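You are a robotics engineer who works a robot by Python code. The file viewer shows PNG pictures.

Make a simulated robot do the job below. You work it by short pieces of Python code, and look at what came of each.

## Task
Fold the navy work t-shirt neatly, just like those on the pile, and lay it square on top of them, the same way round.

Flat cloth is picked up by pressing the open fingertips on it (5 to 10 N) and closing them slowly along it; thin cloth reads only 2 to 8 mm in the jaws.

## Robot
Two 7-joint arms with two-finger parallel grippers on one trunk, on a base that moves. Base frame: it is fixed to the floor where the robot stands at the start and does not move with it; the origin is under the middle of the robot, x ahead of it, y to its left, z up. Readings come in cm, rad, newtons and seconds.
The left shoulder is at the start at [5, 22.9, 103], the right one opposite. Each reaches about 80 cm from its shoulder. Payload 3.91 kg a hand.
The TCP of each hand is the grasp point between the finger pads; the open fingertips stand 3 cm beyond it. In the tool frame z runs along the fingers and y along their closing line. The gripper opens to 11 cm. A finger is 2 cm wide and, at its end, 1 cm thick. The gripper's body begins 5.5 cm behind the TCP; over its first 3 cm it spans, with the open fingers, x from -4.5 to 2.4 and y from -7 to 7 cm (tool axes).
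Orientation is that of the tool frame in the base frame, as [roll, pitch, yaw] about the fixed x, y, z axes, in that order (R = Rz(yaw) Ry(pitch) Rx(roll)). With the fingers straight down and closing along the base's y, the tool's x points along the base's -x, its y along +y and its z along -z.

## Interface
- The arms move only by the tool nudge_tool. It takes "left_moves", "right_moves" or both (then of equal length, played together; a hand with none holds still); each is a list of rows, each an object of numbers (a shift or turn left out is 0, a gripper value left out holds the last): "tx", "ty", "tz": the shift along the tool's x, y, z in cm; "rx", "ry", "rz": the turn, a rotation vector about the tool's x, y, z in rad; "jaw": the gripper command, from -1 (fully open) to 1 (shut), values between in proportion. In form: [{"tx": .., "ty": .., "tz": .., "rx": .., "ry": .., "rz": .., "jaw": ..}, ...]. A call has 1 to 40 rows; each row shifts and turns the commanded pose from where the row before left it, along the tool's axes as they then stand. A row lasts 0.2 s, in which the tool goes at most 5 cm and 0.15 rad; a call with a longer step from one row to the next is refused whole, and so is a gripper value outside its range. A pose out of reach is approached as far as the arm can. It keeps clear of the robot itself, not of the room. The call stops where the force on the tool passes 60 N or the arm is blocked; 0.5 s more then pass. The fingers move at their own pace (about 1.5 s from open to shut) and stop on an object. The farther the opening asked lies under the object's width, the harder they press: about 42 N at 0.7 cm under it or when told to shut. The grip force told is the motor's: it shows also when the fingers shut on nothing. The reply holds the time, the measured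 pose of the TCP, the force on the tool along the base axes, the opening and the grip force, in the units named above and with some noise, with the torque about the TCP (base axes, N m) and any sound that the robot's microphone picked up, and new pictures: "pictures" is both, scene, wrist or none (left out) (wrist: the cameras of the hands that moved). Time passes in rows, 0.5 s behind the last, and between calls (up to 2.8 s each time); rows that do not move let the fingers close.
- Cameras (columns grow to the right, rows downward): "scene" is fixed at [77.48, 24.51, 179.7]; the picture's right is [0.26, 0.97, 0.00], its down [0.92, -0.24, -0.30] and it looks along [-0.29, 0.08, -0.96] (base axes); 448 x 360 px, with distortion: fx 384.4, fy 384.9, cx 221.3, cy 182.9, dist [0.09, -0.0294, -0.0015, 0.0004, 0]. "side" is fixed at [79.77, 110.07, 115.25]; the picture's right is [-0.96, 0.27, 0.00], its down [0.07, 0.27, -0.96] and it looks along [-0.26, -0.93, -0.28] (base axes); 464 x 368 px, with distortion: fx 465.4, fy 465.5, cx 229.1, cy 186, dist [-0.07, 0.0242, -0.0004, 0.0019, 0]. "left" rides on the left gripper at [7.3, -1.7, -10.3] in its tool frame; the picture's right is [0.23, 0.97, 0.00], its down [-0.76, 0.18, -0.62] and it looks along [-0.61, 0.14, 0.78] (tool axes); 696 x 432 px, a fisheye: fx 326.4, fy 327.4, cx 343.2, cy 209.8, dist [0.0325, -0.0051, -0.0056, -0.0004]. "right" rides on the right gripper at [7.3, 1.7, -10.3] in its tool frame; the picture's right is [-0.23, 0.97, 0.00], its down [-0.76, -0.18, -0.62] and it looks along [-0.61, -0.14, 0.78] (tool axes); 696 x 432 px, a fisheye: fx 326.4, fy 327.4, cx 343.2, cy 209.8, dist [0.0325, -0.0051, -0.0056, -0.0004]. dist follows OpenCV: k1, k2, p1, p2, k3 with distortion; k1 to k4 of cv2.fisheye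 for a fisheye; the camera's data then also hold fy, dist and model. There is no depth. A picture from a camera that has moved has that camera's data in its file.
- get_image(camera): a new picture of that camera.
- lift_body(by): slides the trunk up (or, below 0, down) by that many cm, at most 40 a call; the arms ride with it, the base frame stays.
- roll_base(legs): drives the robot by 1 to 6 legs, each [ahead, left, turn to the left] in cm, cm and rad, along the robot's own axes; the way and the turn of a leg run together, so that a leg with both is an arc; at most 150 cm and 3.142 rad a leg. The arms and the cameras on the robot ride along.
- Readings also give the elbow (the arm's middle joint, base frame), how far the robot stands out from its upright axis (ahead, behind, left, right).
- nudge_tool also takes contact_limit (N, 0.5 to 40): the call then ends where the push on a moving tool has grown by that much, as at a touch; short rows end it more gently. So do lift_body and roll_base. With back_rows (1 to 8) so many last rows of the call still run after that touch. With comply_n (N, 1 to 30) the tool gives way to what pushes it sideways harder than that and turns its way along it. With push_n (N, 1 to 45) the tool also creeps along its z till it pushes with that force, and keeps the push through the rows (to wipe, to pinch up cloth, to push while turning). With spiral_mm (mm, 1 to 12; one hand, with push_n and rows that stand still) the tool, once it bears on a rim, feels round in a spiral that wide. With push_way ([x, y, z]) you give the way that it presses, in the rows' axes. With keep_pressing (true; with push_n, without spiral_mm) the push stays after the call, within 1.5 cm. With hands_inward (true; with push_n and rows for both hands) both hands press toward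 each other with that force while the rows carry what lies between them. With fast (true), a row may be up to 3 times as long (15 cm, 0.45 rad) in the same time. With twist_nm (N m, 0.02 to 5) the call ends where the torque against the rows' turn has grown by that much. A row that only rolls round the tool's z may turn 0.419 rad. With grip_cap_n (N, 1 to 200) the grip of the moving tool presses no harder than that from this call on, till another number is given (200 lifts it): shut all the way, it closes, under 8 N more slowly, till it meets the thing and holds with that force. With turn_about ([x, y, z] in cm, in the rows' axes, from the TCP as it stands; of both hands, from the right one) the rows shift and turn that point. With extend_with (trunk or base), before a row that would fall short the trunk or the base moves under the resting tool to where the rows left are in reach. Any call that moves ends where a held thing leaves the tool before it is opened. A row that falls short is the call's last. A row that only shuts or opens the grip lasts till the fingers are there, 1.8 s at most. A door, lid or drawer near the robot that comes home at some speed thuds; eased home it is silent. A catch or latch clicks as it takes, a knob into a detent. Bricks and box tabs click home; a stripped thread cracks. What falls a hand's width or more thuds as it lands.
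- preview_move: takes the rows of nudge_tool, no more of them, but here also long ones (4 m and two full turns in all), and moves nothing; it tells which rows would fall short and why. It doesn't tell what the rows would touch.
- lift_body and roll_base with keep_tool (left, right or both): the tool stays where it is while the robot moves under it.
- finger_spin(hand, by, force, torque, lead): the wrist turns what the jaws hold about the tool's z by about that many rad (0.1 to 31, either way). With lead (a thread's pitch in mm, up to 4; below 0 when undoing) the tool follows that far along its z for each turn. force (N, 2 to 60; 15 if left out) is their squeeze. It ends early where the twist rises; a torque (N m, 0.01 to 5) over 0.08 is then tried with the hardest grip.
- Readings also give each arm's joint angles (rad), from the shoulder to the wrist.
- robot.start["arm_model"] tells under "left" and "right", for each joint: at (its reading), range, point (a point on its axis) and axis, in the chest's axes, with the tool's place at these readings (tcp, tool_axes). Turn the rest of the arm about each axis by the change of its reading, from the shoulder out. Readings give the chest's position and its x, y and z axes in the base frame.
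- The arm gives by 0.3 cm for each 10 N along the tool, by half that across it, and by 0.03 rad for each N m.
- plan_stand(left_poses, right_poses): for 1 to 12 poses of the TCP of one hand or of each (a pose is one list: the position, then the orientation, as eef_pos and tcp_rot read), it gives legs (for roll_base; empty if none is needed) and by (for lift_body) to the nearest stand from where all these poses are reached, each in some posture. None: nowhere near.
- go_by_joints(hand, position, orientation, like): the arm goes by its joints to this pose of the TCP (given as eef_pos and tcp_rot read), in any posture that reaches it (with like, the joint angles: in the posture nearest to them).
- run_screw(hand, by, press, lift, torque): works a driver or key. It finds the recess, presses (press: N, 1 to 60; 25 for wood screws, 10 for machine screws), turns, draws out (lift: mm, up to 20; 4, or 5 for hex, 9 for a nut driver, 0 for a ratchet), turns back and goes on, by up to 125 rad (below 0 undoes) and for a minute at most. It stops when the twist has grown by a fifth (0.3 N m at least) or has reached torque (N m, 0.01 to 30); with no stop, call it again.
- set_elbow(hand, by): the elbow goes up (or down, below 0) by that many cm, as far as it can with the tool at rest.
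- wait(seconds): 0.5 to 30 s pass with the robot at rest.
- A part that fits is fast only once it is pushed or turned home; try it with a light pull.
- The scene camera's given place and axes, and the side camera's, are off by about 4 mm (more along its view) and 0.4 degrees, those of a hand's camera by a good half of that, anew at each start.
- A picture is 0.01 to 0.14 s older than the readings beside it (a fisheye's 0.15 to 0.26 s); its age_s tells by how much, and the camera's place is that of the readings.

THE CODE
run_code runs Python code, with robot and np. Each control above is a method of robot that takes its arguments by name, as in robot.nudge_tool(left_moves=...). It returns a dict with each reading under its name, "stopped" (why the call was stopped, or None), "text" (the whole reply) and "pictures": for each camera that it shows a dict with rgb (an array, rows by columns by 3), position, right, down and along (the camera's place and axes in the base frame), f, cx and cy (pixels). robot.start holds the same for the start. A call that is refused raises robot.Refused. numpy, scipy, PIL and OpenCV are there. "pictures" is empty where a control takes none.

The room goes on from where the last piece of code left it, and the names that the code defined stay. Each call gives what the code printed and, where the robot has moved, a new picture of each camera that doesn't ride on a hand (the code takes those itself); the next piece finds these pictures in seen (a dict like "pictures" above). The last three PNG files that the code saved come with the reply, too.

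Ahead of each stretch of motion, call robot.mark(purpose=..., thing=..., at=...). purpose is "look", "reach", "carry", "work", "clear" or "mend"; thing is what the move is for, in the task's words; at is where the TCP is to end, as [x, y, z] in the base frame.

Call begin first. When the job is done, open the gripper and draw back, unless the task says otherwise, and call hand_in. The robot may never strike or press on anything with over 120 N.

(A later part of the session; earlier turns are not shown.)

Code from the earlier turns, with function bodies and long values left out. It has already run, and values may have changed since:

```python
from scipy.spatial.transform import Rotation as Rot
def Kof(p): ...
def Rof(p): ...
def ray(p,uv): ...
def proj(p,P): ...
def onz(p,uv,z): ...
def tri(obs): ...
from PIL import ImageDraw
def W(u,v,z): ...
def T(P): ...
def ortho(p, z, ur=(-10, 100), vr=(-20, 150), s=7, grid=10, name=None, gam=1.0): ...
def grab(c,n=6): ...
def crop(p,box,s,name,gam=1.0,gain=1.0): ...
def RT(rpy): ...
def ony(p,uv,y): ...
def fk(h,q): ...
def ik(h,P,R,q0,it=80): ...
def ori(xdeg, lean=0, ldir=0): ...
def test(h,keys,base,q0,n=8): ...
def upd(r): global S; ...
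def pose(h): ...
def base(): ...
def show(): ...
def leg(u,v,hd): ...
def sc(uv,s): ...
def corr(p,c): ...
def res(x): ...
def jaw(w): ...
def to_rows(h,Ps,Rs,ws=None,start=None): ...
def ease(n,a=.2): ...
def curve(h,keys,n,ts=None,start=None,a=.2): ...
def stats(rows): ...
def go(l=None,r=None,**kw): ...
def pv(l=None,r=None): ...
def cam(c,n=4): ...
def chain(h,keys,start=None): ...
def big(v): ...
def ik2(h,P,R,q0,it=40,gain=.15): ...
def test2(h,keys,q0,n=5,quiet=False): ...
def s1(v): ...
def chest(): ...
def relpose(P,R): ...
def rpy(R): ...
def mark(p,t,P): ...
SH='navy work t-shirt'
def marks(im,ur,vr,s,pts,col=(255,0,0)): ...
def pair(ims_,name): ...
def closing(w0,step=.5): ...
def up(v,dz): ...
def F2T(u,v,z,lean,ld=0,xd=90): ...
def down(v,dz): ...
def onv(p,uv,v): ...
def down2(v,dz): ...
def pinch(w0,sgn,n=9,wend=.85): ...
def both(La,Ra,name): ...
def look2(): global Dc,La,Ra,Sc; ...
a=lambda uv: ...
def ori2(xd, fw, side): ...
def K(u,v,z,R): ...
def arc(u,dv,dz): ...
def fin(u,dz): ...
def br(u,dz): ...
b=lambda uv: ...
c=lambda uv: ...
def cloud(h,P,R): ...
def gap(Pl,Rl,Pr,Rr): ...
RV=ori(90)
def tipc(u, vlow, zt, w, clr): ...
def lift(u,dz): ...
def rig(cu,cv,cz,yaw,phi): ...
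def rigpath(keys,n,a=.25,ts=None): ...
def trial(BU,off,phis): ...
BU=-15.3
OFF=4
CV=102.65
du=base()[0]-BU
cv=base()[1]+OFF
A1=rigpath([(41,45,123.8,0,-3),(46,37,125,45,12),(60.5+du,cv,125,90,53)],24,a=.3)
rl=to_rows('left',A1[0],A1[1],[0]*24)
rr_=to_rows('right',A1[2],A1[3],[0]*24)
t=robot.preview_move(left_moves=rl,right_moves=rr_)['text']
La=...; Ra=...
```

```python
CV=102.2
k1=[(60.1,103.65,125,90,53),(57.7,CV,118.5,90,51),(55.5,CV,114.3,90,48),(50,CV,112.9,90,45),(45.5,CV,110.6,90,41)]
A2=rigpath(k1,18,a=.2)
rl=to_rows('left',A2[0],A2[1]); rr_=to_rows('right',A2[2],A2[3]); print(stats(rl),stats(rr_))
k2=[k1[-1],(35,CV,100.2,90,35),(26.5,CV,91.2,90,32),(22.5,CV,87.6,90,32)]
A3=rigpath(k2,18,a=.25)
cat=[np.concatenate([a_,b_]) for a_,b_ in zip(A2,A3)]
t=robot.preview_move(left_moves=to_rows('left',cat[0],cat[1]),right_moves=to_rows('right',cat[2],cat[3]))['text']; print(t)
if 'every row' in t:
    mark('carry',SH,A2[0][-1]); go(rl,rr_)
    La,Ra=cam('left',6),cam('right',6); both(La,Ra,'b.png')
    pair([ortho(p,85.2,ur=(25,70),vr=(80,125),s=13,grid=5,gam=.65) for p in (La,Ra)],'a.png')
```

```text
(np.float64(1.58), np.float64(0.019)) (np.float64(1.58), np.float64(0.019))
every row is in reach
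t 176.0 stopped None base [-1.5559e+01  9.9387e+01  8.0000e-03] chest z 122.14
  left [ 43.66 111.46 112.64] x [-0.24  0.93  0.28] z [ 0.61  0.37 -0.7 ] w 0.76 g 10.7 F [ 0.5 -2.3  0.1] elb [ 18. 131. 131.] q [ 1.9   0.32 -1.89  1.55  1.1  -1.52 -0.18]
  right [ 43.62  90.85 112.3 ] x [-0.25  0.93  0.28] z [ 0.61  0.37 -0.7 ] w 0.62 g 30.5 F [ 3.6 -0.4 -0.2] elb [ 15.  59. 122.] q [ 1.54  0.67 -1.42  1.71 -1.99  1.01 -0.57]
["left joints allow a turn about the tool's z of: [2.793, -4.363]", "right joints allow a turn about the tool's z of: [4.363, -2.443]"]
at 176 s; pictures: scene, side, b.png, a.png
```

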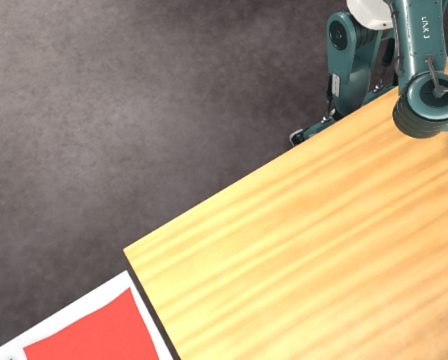

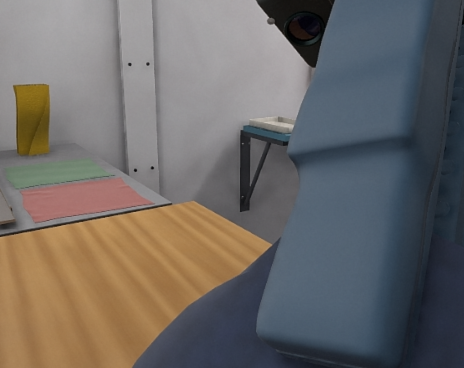

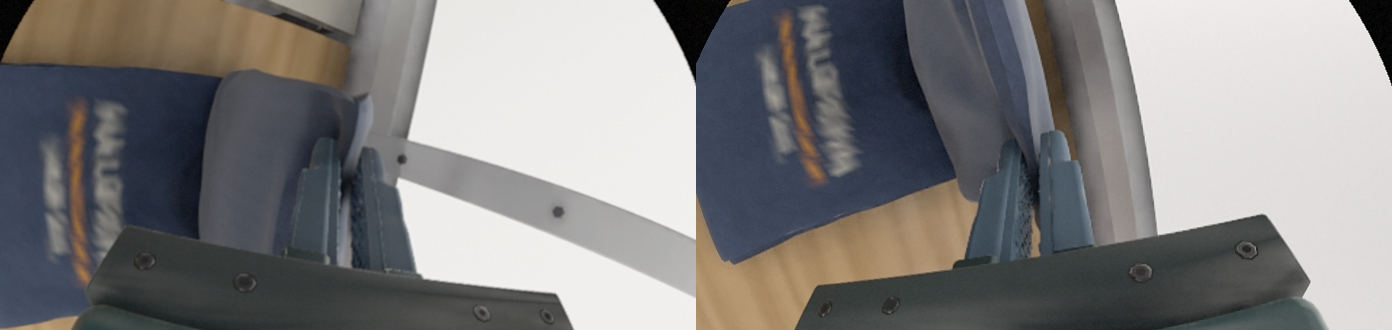

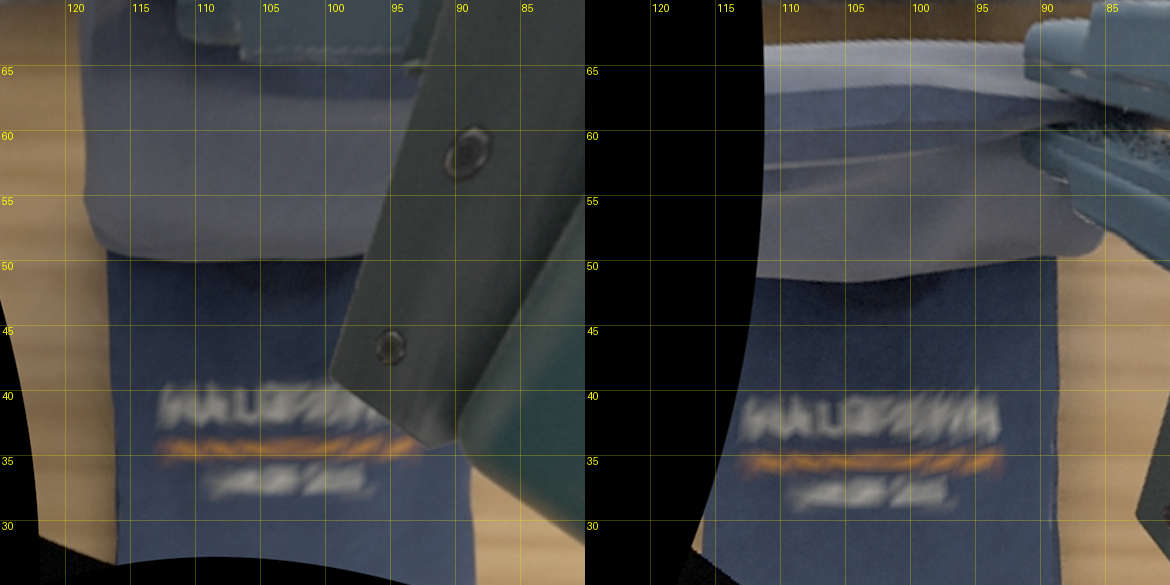

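```python
k2=[k1[-1],(35,CV,100.2,90,35),(27,CV,91.6,90,32),(23.6,CV,88.3,90,32)]
A3=rigpath(k2,18,a=.25)
mark('carry',SH,A3[0][-1]); go(to_rows('left',A3[0],A3[1]),to_rows('right',A3[2],A3[3]))
La,Ra=cam('left',8),cam('right',8)
crop(La,(0,0,696,330),1.8,'b.png',.7,1.4); crop(Ra,(0,0,696,330),1.8,'c.png',.7,1.4)
pair([ortho(p,86.3,ur=(10,65),vr=(80,125),s=13,grid=5,gam=.65) for p in (La,Ra)],'a.png')
```

```text
t 180.3 stopped None base [-1.5559e+01  9.9387e+01  8.0000e-03] chest z 122.18
  left [ 22.08 111.28  90.73] x [-0.2   0.93  0.32] z [ 0.49  0.38 -0.78] w 0.76 g 11.6 F [ 1.4 -2.6  0.6] elb [ 20. 130. 120.] q [ 1.53  0.28 -2.14  2.1   0.86 -1.68  0.51]
  right [22.16 90.72 90.33] x [-0.2   0.93  0.32] z [ 0.49  0.38 -0.78] w 0.62 g 30.9 F [ 4.7 -0.8  1.1] elb [  8.  54. 111.] q [ 1.01  0.87 -1.65  2.27 -2.74  1.01 -0.02]
["left joints allow a turn about the tool's z of: [3.84, -2.793]", "right joints allow a turn about the tool's z of: [4.189, -3.491]"]
at 180 s; pictures: scene, side, b.png, c.png, a.png
```

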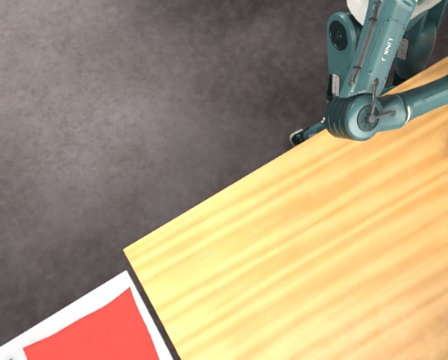

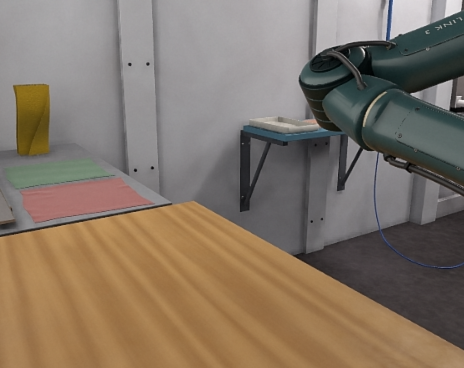

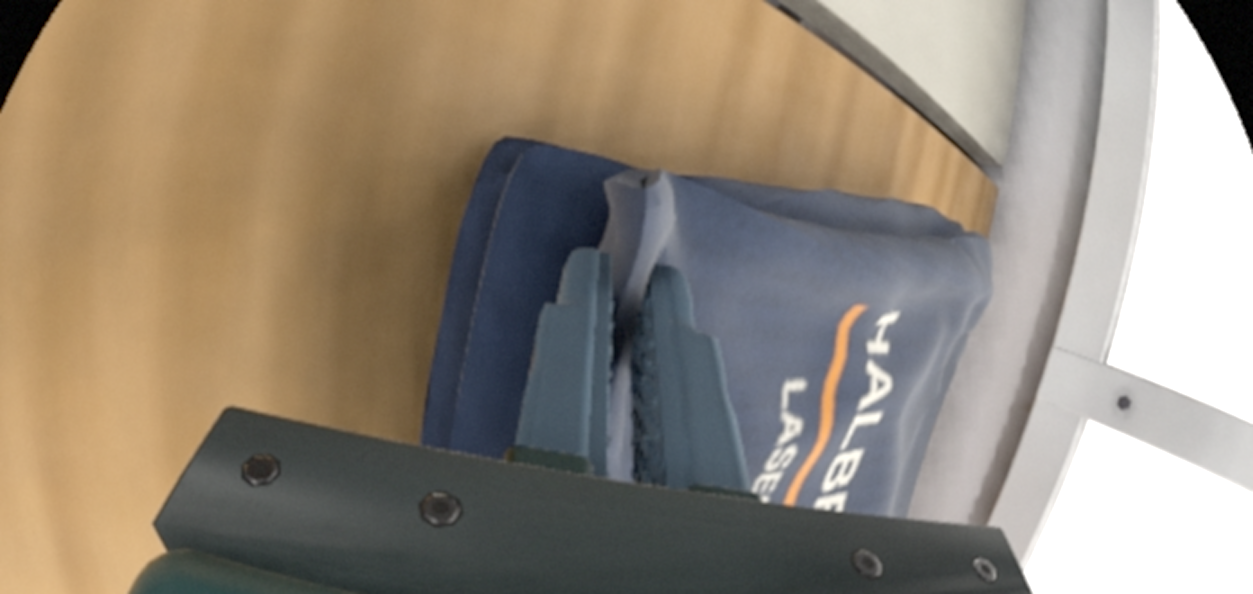

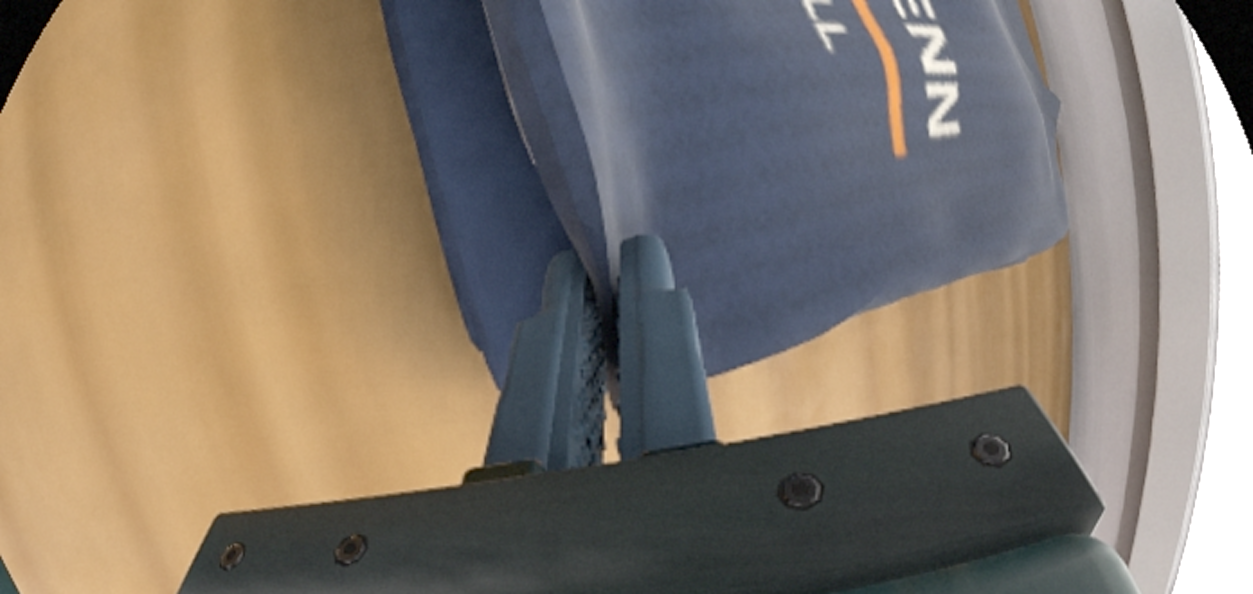

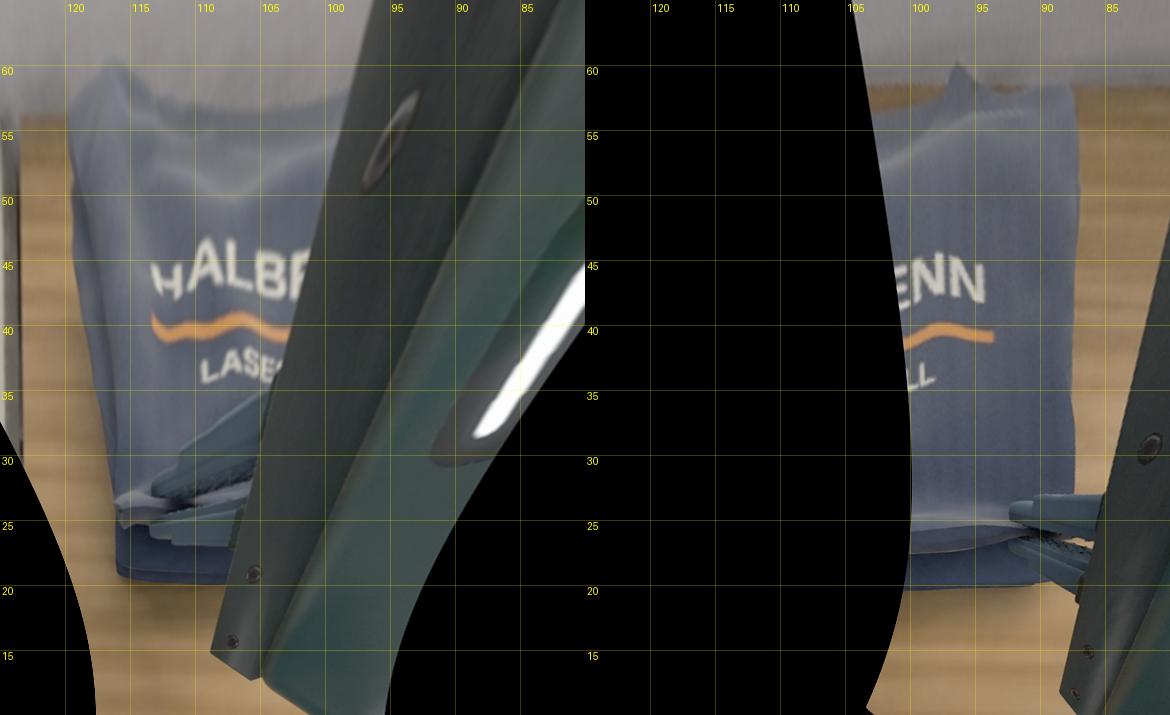

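```python
k3=[k2[-1],(22.6,CV-.1,87.4,90,30),(21.8,CV-.1,86.9,90,29)]
A4=rigpath(k3,6,a=.3)
Rend=A4[1][-1]
def away(P,dv,top):
    return [(P+[-2.2,-.6,2.2],Rend),(P+[-1.5,dv*.1,8],Rot.from_euler('y',12,degrees=True).as_matrix()@Rend),(np.array(top),ori(90))]
n=16
Pl,Rl=curve('left',away(A4[0][-1],10,[39,116,114]),n,ts=[0,.17,.38,1],start=(A4[0][-1],Rend))
Pr,Rr=curve('right',away(A4[2][-1],-5,[38,88,112]),n,ts=[0,.17,.38,1],start=(A4[2][-1],Rend))
op=[dict(jaw=jaw(3)),dict(),dict()]
rl=to_rows('left',A4[0],A4[1]); rr_=to_rows('right',A4[2],A4[3])
rl2=to_rows('left',Pl,Rl,start=(A4[0][-1],Rend)); rr2=to_rows('right',Pr,Rr,start=(A4[2][-1],Rend)); print(stats(rl2),stats(rr2),gap(Pl,Rl,Pr,Rr).min())
t=robot.preview_move(left_moves=rl+op+rl2,right_moves=rr_+op+rr2)['text']; print(t)
if 'every row' in t:
    mark('carry',SH,A4[0][-1]); go(rl,rr_)
    mark('clear',SH,Pl[-1]); go(op+to_rows('left',Pl,Rl),op+to_rows('right',Pr,Rr))
    La,Ra=cam('left',8),cam('right',8)
    crop(La,(0,0,696,330),1.8,'b.png',.7,1.4); crop(Ra,(0,0,696,330),1.8,'c.png',.7,1.4)
    pair([ortho(p,86.3,ur=(10,65),vr=(80,125),s=13,grid=5,gam=.65) for p in (La,Ra)],'a.png')
```

```text
(np.float64(3.76), np.float64(0.073)) (np.float64(3.49), np.float64(0.073)) 4.0
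every row is in reach
t 182.1 stopped None base [-1.5559e+01  9.9387e+01  8.0000e-03] chest z 122.03
  left [ 20.68 111.29  89.65] x [-0.19  0.93  0.33] z [ 0.46  0.37 -0.8 ] w 0.9 g 16.2 F [ 4.9 -2.3  7.6] elb [ 20. 130. 119.] q [ 1.52  0.28 -2.15  2.11  0.88 -1.66  0.53]
  right [20.7  90.67 89.36] x [-0.19  0.93  0.33] z [ 0.46  0.38 -0.8 ] w 0.73 g 36.0 F [ 8.5 -0.   8.7] elb [  8.  54. 110.] q [ 1.01  0.87 -1.68  2.28 -2.74  1.01  0.01]
["left joints allow a turn about the tool's z of: [3.84, -2.793]", "right joints allow a turn about the tool's z of: [4.189, -3.491]"]
t 192.0 stopped None base [-1.5559e+01  9.9387e+01  8.0000e-03] chest z 122.02
  left [ 39.17 116.22 113.35] x [-0.  1. -0.] z [-0.02 -0.   -1.  ] w 3.02 g 0.1 F [ 0.4 -1.   1.1] elb [ 17. 136. 129.] q [ 1.81  0.5  -1.62  1.27  1.77 -1.7  -0.79]
  right [ 38.18  88.03 111.24] x [ 0.    1.   -0.01] z [-0.02 -0.01 -1.  ] w 3.05 g 0.1 F [ 4.5 -1.6 -0.4] elb [ 19.  66. 125.] q [ 1.66  0.42 -1.45  1.31 -1.52  1.77 -0.66]
["left joints allow a turn about the tool's z of: [2.094, -3.84]", "right joints allow a turn about the tool's z of: [3.665, -2.269]"]
at 192 s; pictures: scene, side, b.png, c.png, a.png
```

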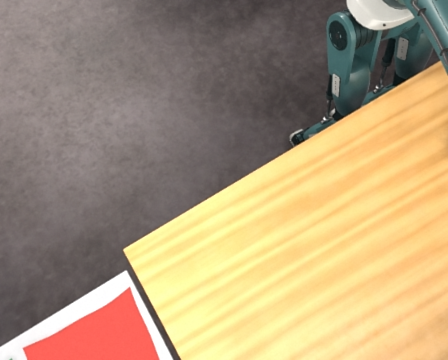

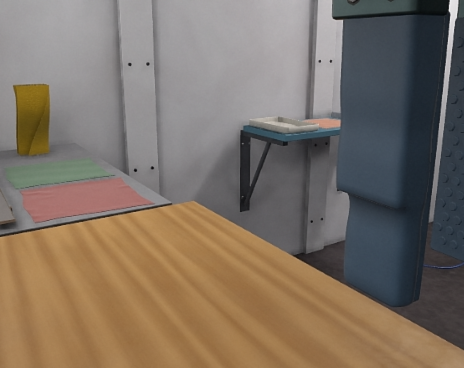

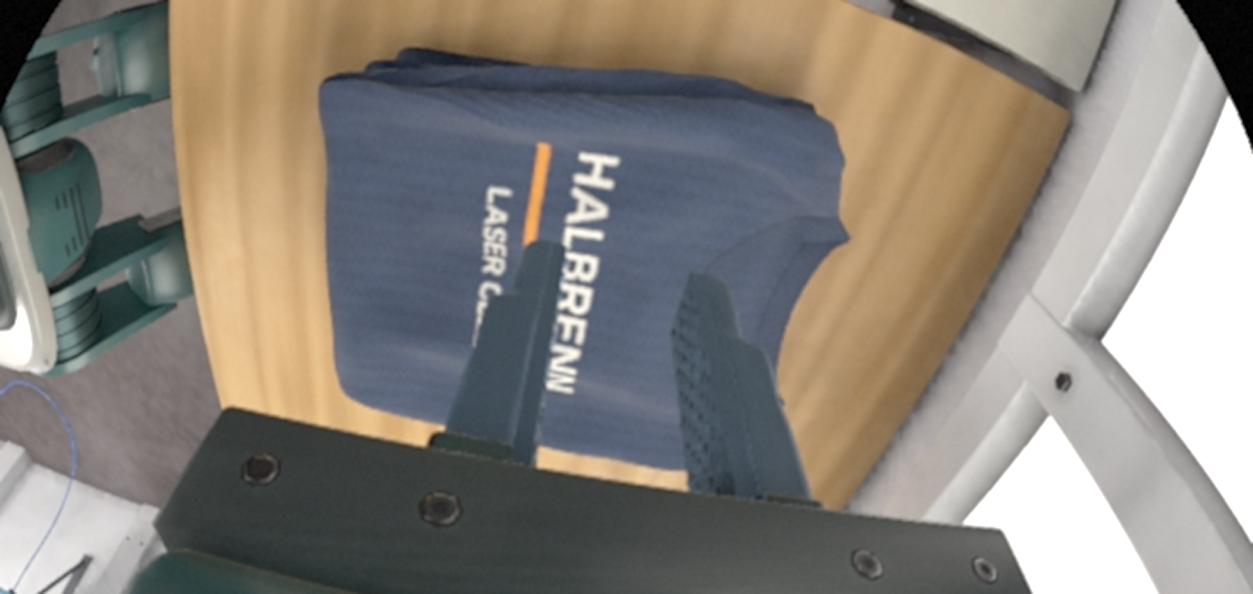

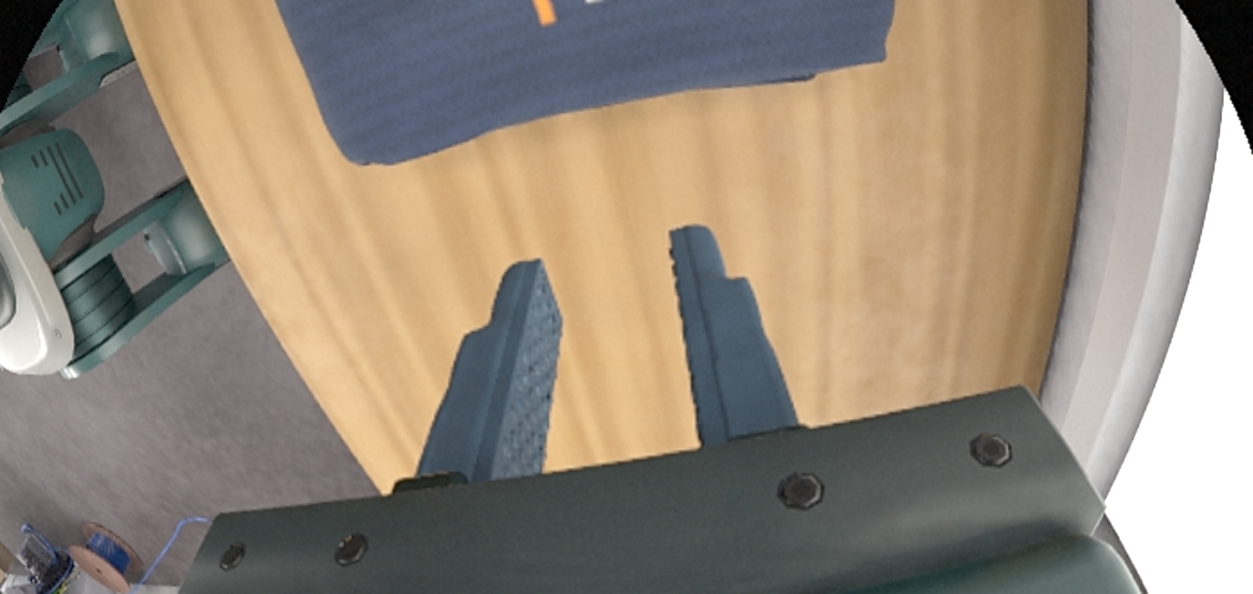

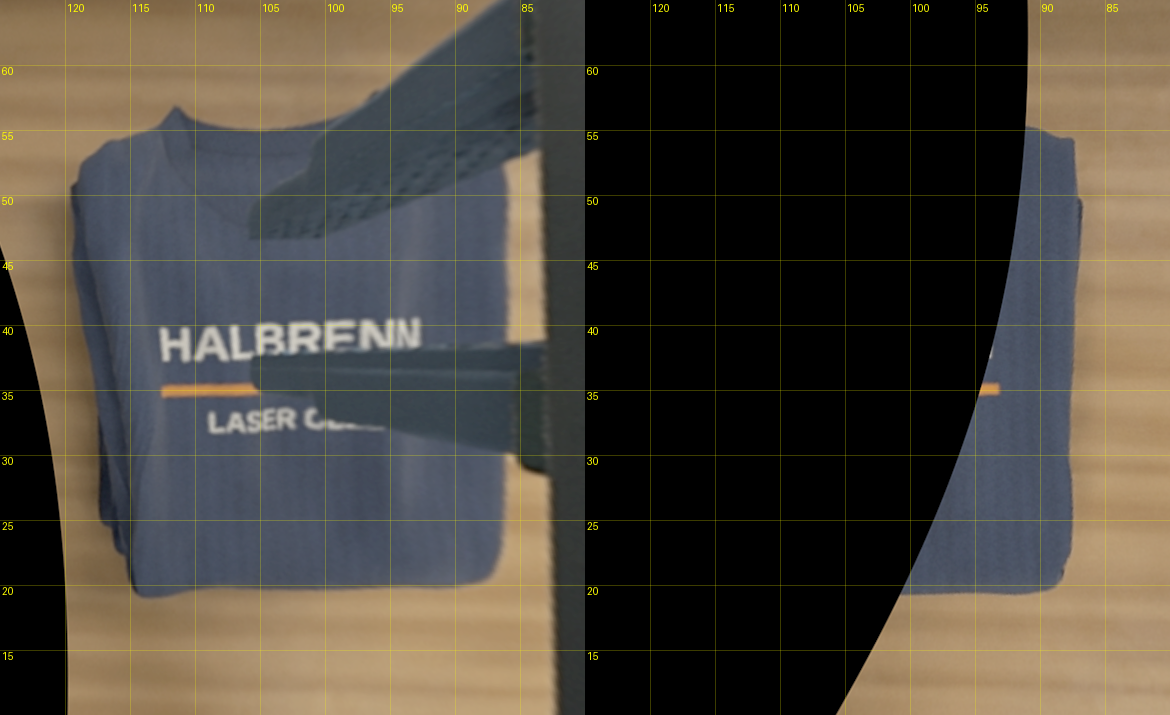

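```python
L6,R6=cam('left',16),cam('right',16)
crop(L6,(165,10,490,150),4,'a.png',.75,1.9); crop(R6,(140,0,520,110),3.4,'b.png',.75,1.5)
print(T(L6['position']).round(1),T(R6['position']).round(1))
im=ortho(L6,85.5,ur=(14,62),vr=(82,124),s=20,grid=5,gam=.6)
dr=ImageDraw.Draw(im); f=lambda u,v:((124-v)*20,(62-u)*20)
dr.line([f(21,88.6),f(21,116.3),f(53.3,116.5),f(56.5,110),f(55,102.5),f(56.5,95),f(53.5,88.4),f(21,88.6)],fill=(255,0,0),width=1); im.save('c.png')
```

```text
[ 38.1 123.9 123.4] [ 40.3  95.1 121.8]
at 192 s; pictures: a.png, b.png, c.png
```

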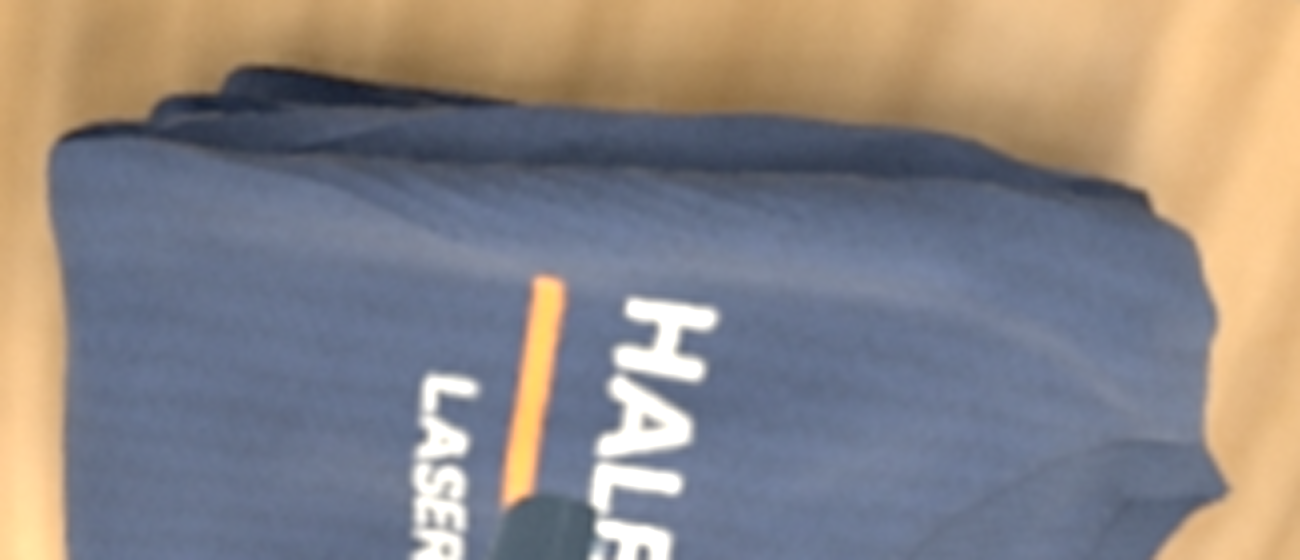

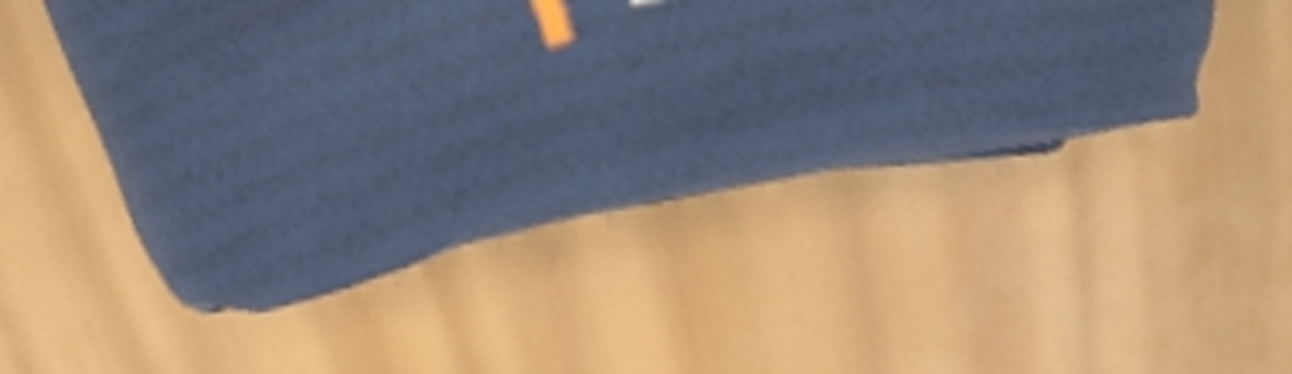

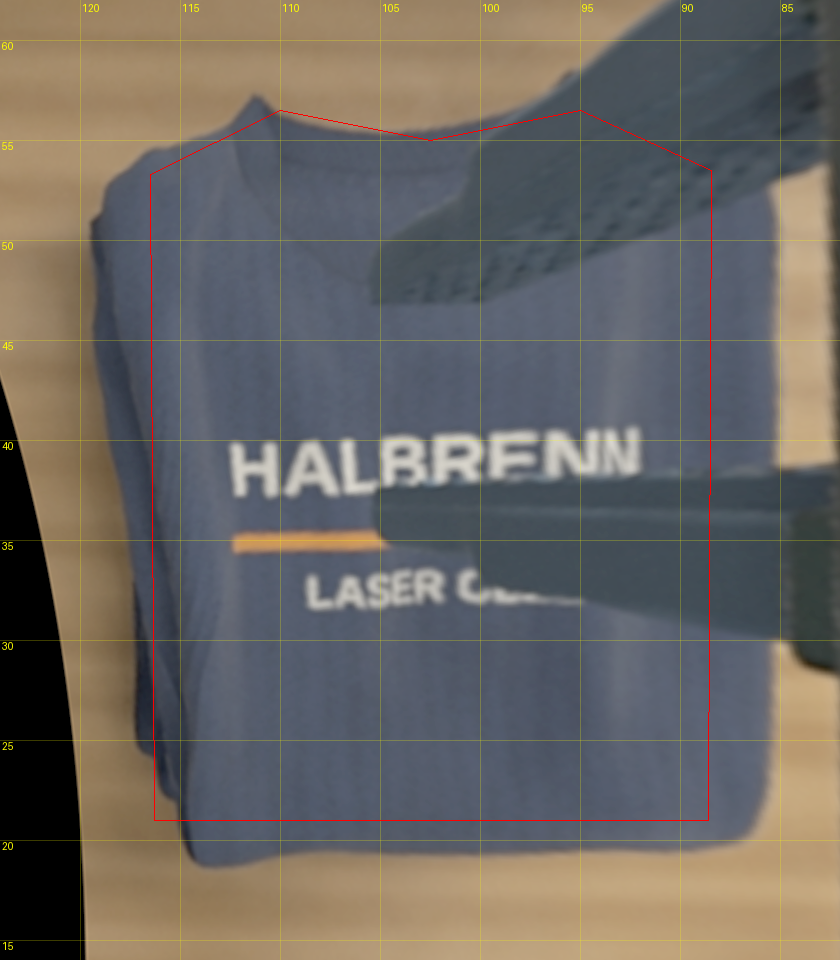

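```python
n=12
Pl,Rl=curve('left',[K(44,121.5,96,RV),K(45,122,83.4,RV)],n,a=.3); Pr,Rr=curve('right',[K(43,85,95,RV),K(44,84.6,83.1,RV)],n,a=.3)
rl=to_rows('left',Pl,Rl,[9]*n); rr_=to_rows('right',Pr,Rr,[9]*n); print(stats(rl),stats(rr_))
t=robot.preview_move(left_moves=rl+[dict(tx=-4.5)],right_moves=rr_+[dict(tx=2.6)])['text']; print(t)
if 'every row' in t:
    mark('mend',SH,Pl[-1]); go(rl,rr_)
    L7,R7=cam('left',8),cam('right',8)
    crop(L7,(0,0,696,330),1.8,'b.png',.7,1.5); crop(R7,(0,0,696,330),1.8,'c.png',.7,1.5)
    pair([ortho(p,86,ur=(15,62),vr=(100,125),s=18,grid=5,gam=.6) for p in (L6,L7)],'a.png')
```

```text
(np.float64(3.13), np.float64(0.004)) (np.float64(2.85), np.float64(0.004))
every row is in reach
t 194.9 stopped None base [-1.5559e+01  9.9387e+01  8.0000e-03] chest z 121.91
  left [ 45.02 121.92  86.39] x [-0.01  1.    0.  ] z [ 0.  0. -1.] w 8.96 g 0.0 F [ 0.5 -0.4  1.1] elb [ 18. 132. 115.] q [ 1.35  0.36 -1.74  0.78  1.6  -1.24 -1.14]
  right [43.95 84.68 86.09] x [0. 1. 0.] z [-0.01  0.   -1.  ] w 9.02 g 0.0 F [ 5.4 -1.8  0. ] elb [ 19.  70. 113.] q [ 1.27  0.28 -1.58  0.83 -1.72  1.32 -0.99]
["left joints allow a turn about the tool's z of: [1.745, -4.014]", "right joints allow a turn about the tool's z of: [4.014, -1.92]"]
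at 195 s; pictures: scene, side, b.png, c.png, a.png
```

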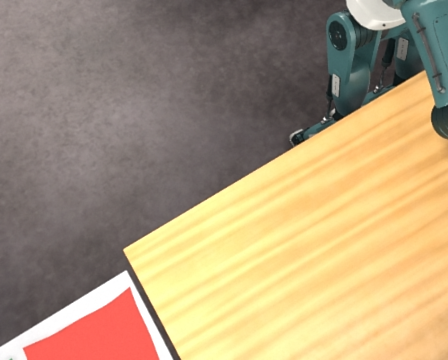

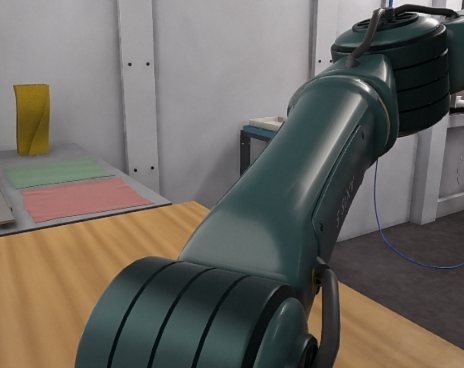

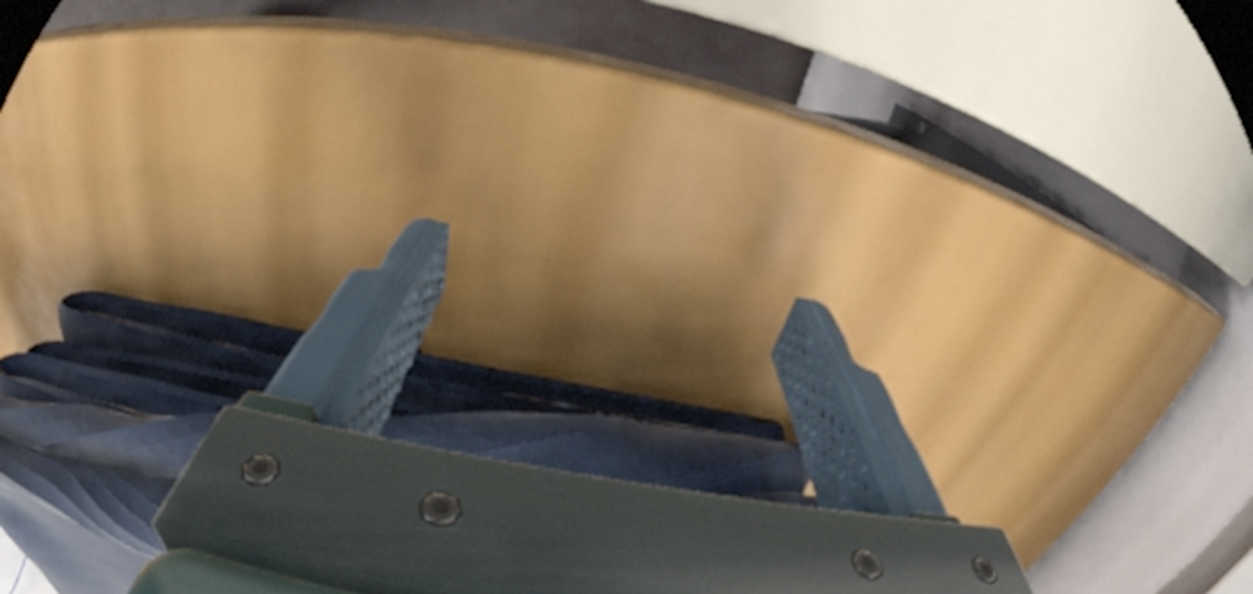

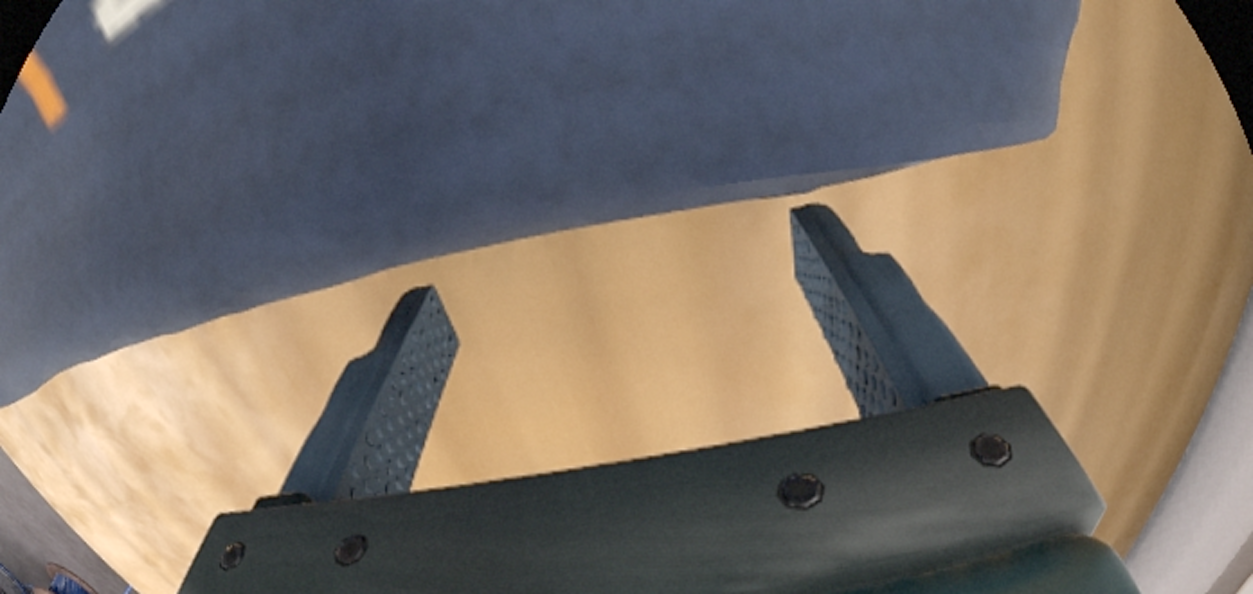

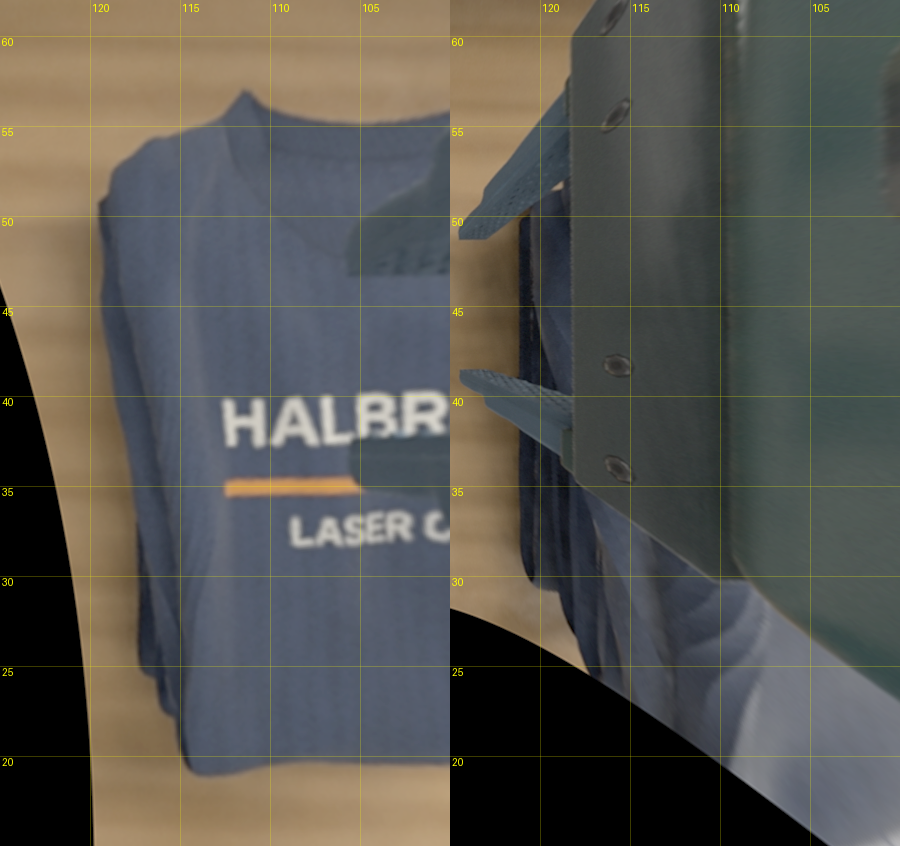

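```python
n=12
Pl,Rl=curve('left',[K(44.3,120.2,83.4,RV),K(44.3,117.4,84.4,RV)],n,a=.2); Pr,Rr=curve('right',[K(44,86,83.1,RV),K(44,87.4,83.7,RV)],n,a=.2)
mark('mend',SH,Pl[-1]); go(to_rows('left',Pl,Rl),to_rows('right',Pr,Rr),contact_limit=5)
L8,R8=cam('left',8),cam('right',8)
crop(L8,(0,0,696,330),1.8,'b.png',.7,1.5); crop(R8,(0,0,696,330),1.8,'c.png',.7,1.5)
```

```text
t 197.8 stopped None base [-1.5559e+01  9.9387e+01  8.0000e-03] chest z 121.9
  left [ 44.33 117.65  87.41] x [-0.  1.  0.] z [-0. -0. -1.] w 8.96 g 0.1 F [ 0.   3.2 -0.3] elb [ 19. 130. 115.] q [ 1.36  0.32 -1.73  0.84  1.57 -1.27 -1.03]
  right [44.04 87.16 86.66] x [ 0.01  1.   -0.01] z [ 0.   -0.01 -1.  ] w 8.99 g 0.0 F [-0.6 -2.8 -1.1] elb [ 19.  72. 113.] q [ 1.29  0.22 -1.58  0.81 -1.73  1.33 -0.94]
["left joints allow a turn about the tool's z of: [1.92, -4.014]", "right joints allow a turn about the tool's z of: [4.014, -1.92]"]
at 198 s; pictures: scene, side, b.png, c.png
```

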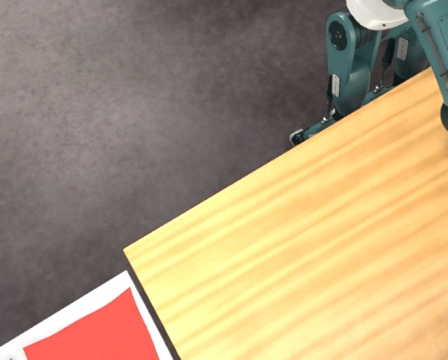

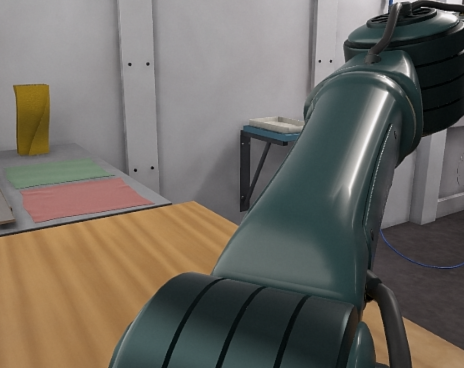

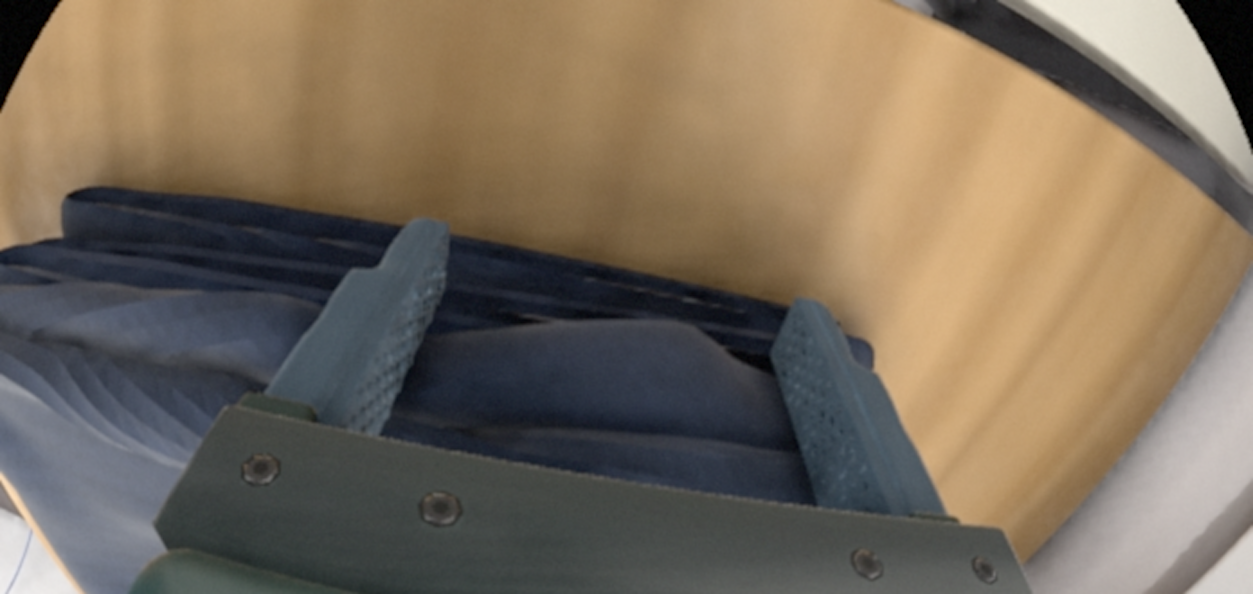

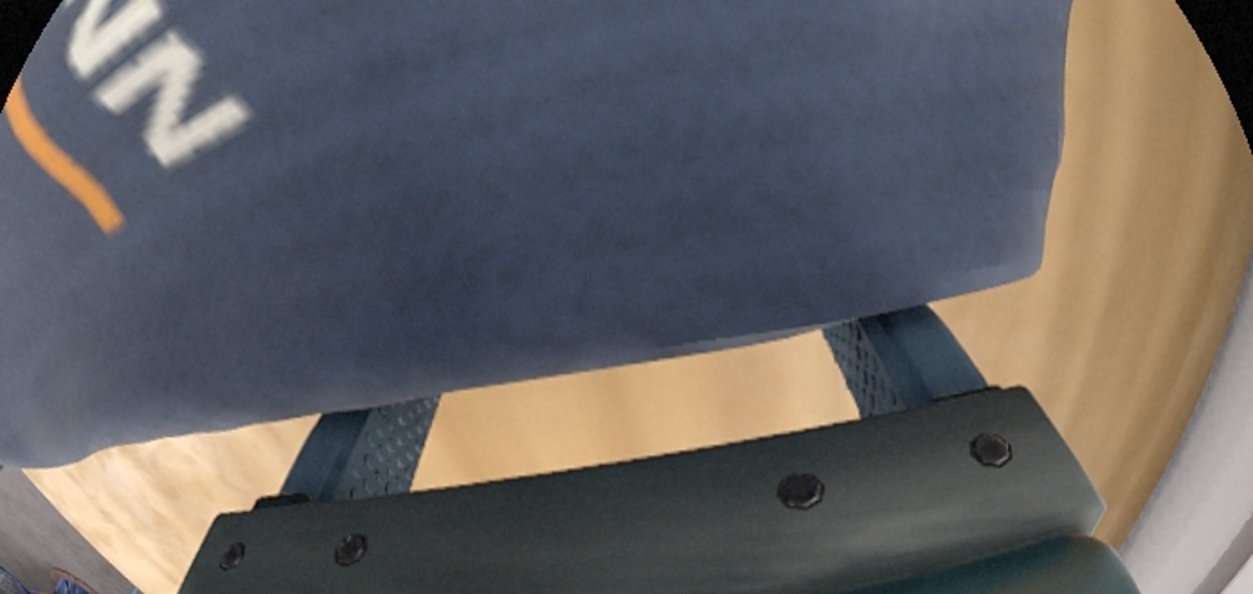

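```python
n=14
Pl,Rl=curve('left',[K(44.3,121.5,84.4,RV),K(43,122.5,93,RV),K(39,116,110.5,RV)],n,ts=[0,.2,.48,1],a=.25); Pr,Rr=curve('right',[K(44,84.3,83.7,RV),K(43,83.5,93,RV),K(38,88,108.5,RV)],n,ts=[0,.2,.48,1],a=.25)
ws=[None]*5+[11]*(n-5)
mark('clear',SH,Pl[-1]); go(to_rows('left',Pl,Rl,ws),to_rows('right',Pr,Rr,ws))
L9,R9=cam('left',12),cam('right',12)
def over(p,z,s=14):
    im=ortho(p,z,ur=(14,62),vr=(82,124),s=s,grid=5,gam=.6)
    dr=ImageDraw.Draw(im); f=lambda u,v:((124-v)*s,(62-u)*s)
    dr.line([f(21,88.6),f(21,116.3),f(53.3,116.5),f(56.5,110),f(55,102.5),f(56.5,95),f(53.5,88.4),f(21,88.6)],fill=(255,0,0),width=1); return im
pair([over(L9,86.3),over(R9,86.3)],'a.png'); crop(L9,(150,0,520,290),3.2,'b.png',.75,1.7); pair([over(L6,86.3),over(R6,86.3)],'c.png')
```

```text
t 201.2 stopped None base [-1.5559e+01  9.9387e+01  8.0000e-03] chest z 121.94
  left [ 38.85 116.   113.48] x [ 0.01  1.   -0.01] z [ 0.   -0.01 -1.  ] w 10.98 g 0.0 F [ 0.4 -0.   0.1] elb [ 17. 136. 128.] q [ 1.81  0.51 -1.62  1.3   1.76 -1.69 -0.78]
  right [ 37.83  87.97 111.53] x [-0.    1.    0.01] z [ 0.01  0.01 -1.  ] w 11.0 g 0.1 F [-0.1  0.1  0. ] elb [ 19.  65. 125.] q [ 1.67  0.44 -1.45  1.36 -1.52  1.74 -0.64]
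["left joints allow a turn about the tool's z of: [2.094, -3.84]", "right joints allow a turn about the tool's z of: [3.665, -2.269]"]
at 201 s; pictures: scene, side, a.png, b.png, c.png
```

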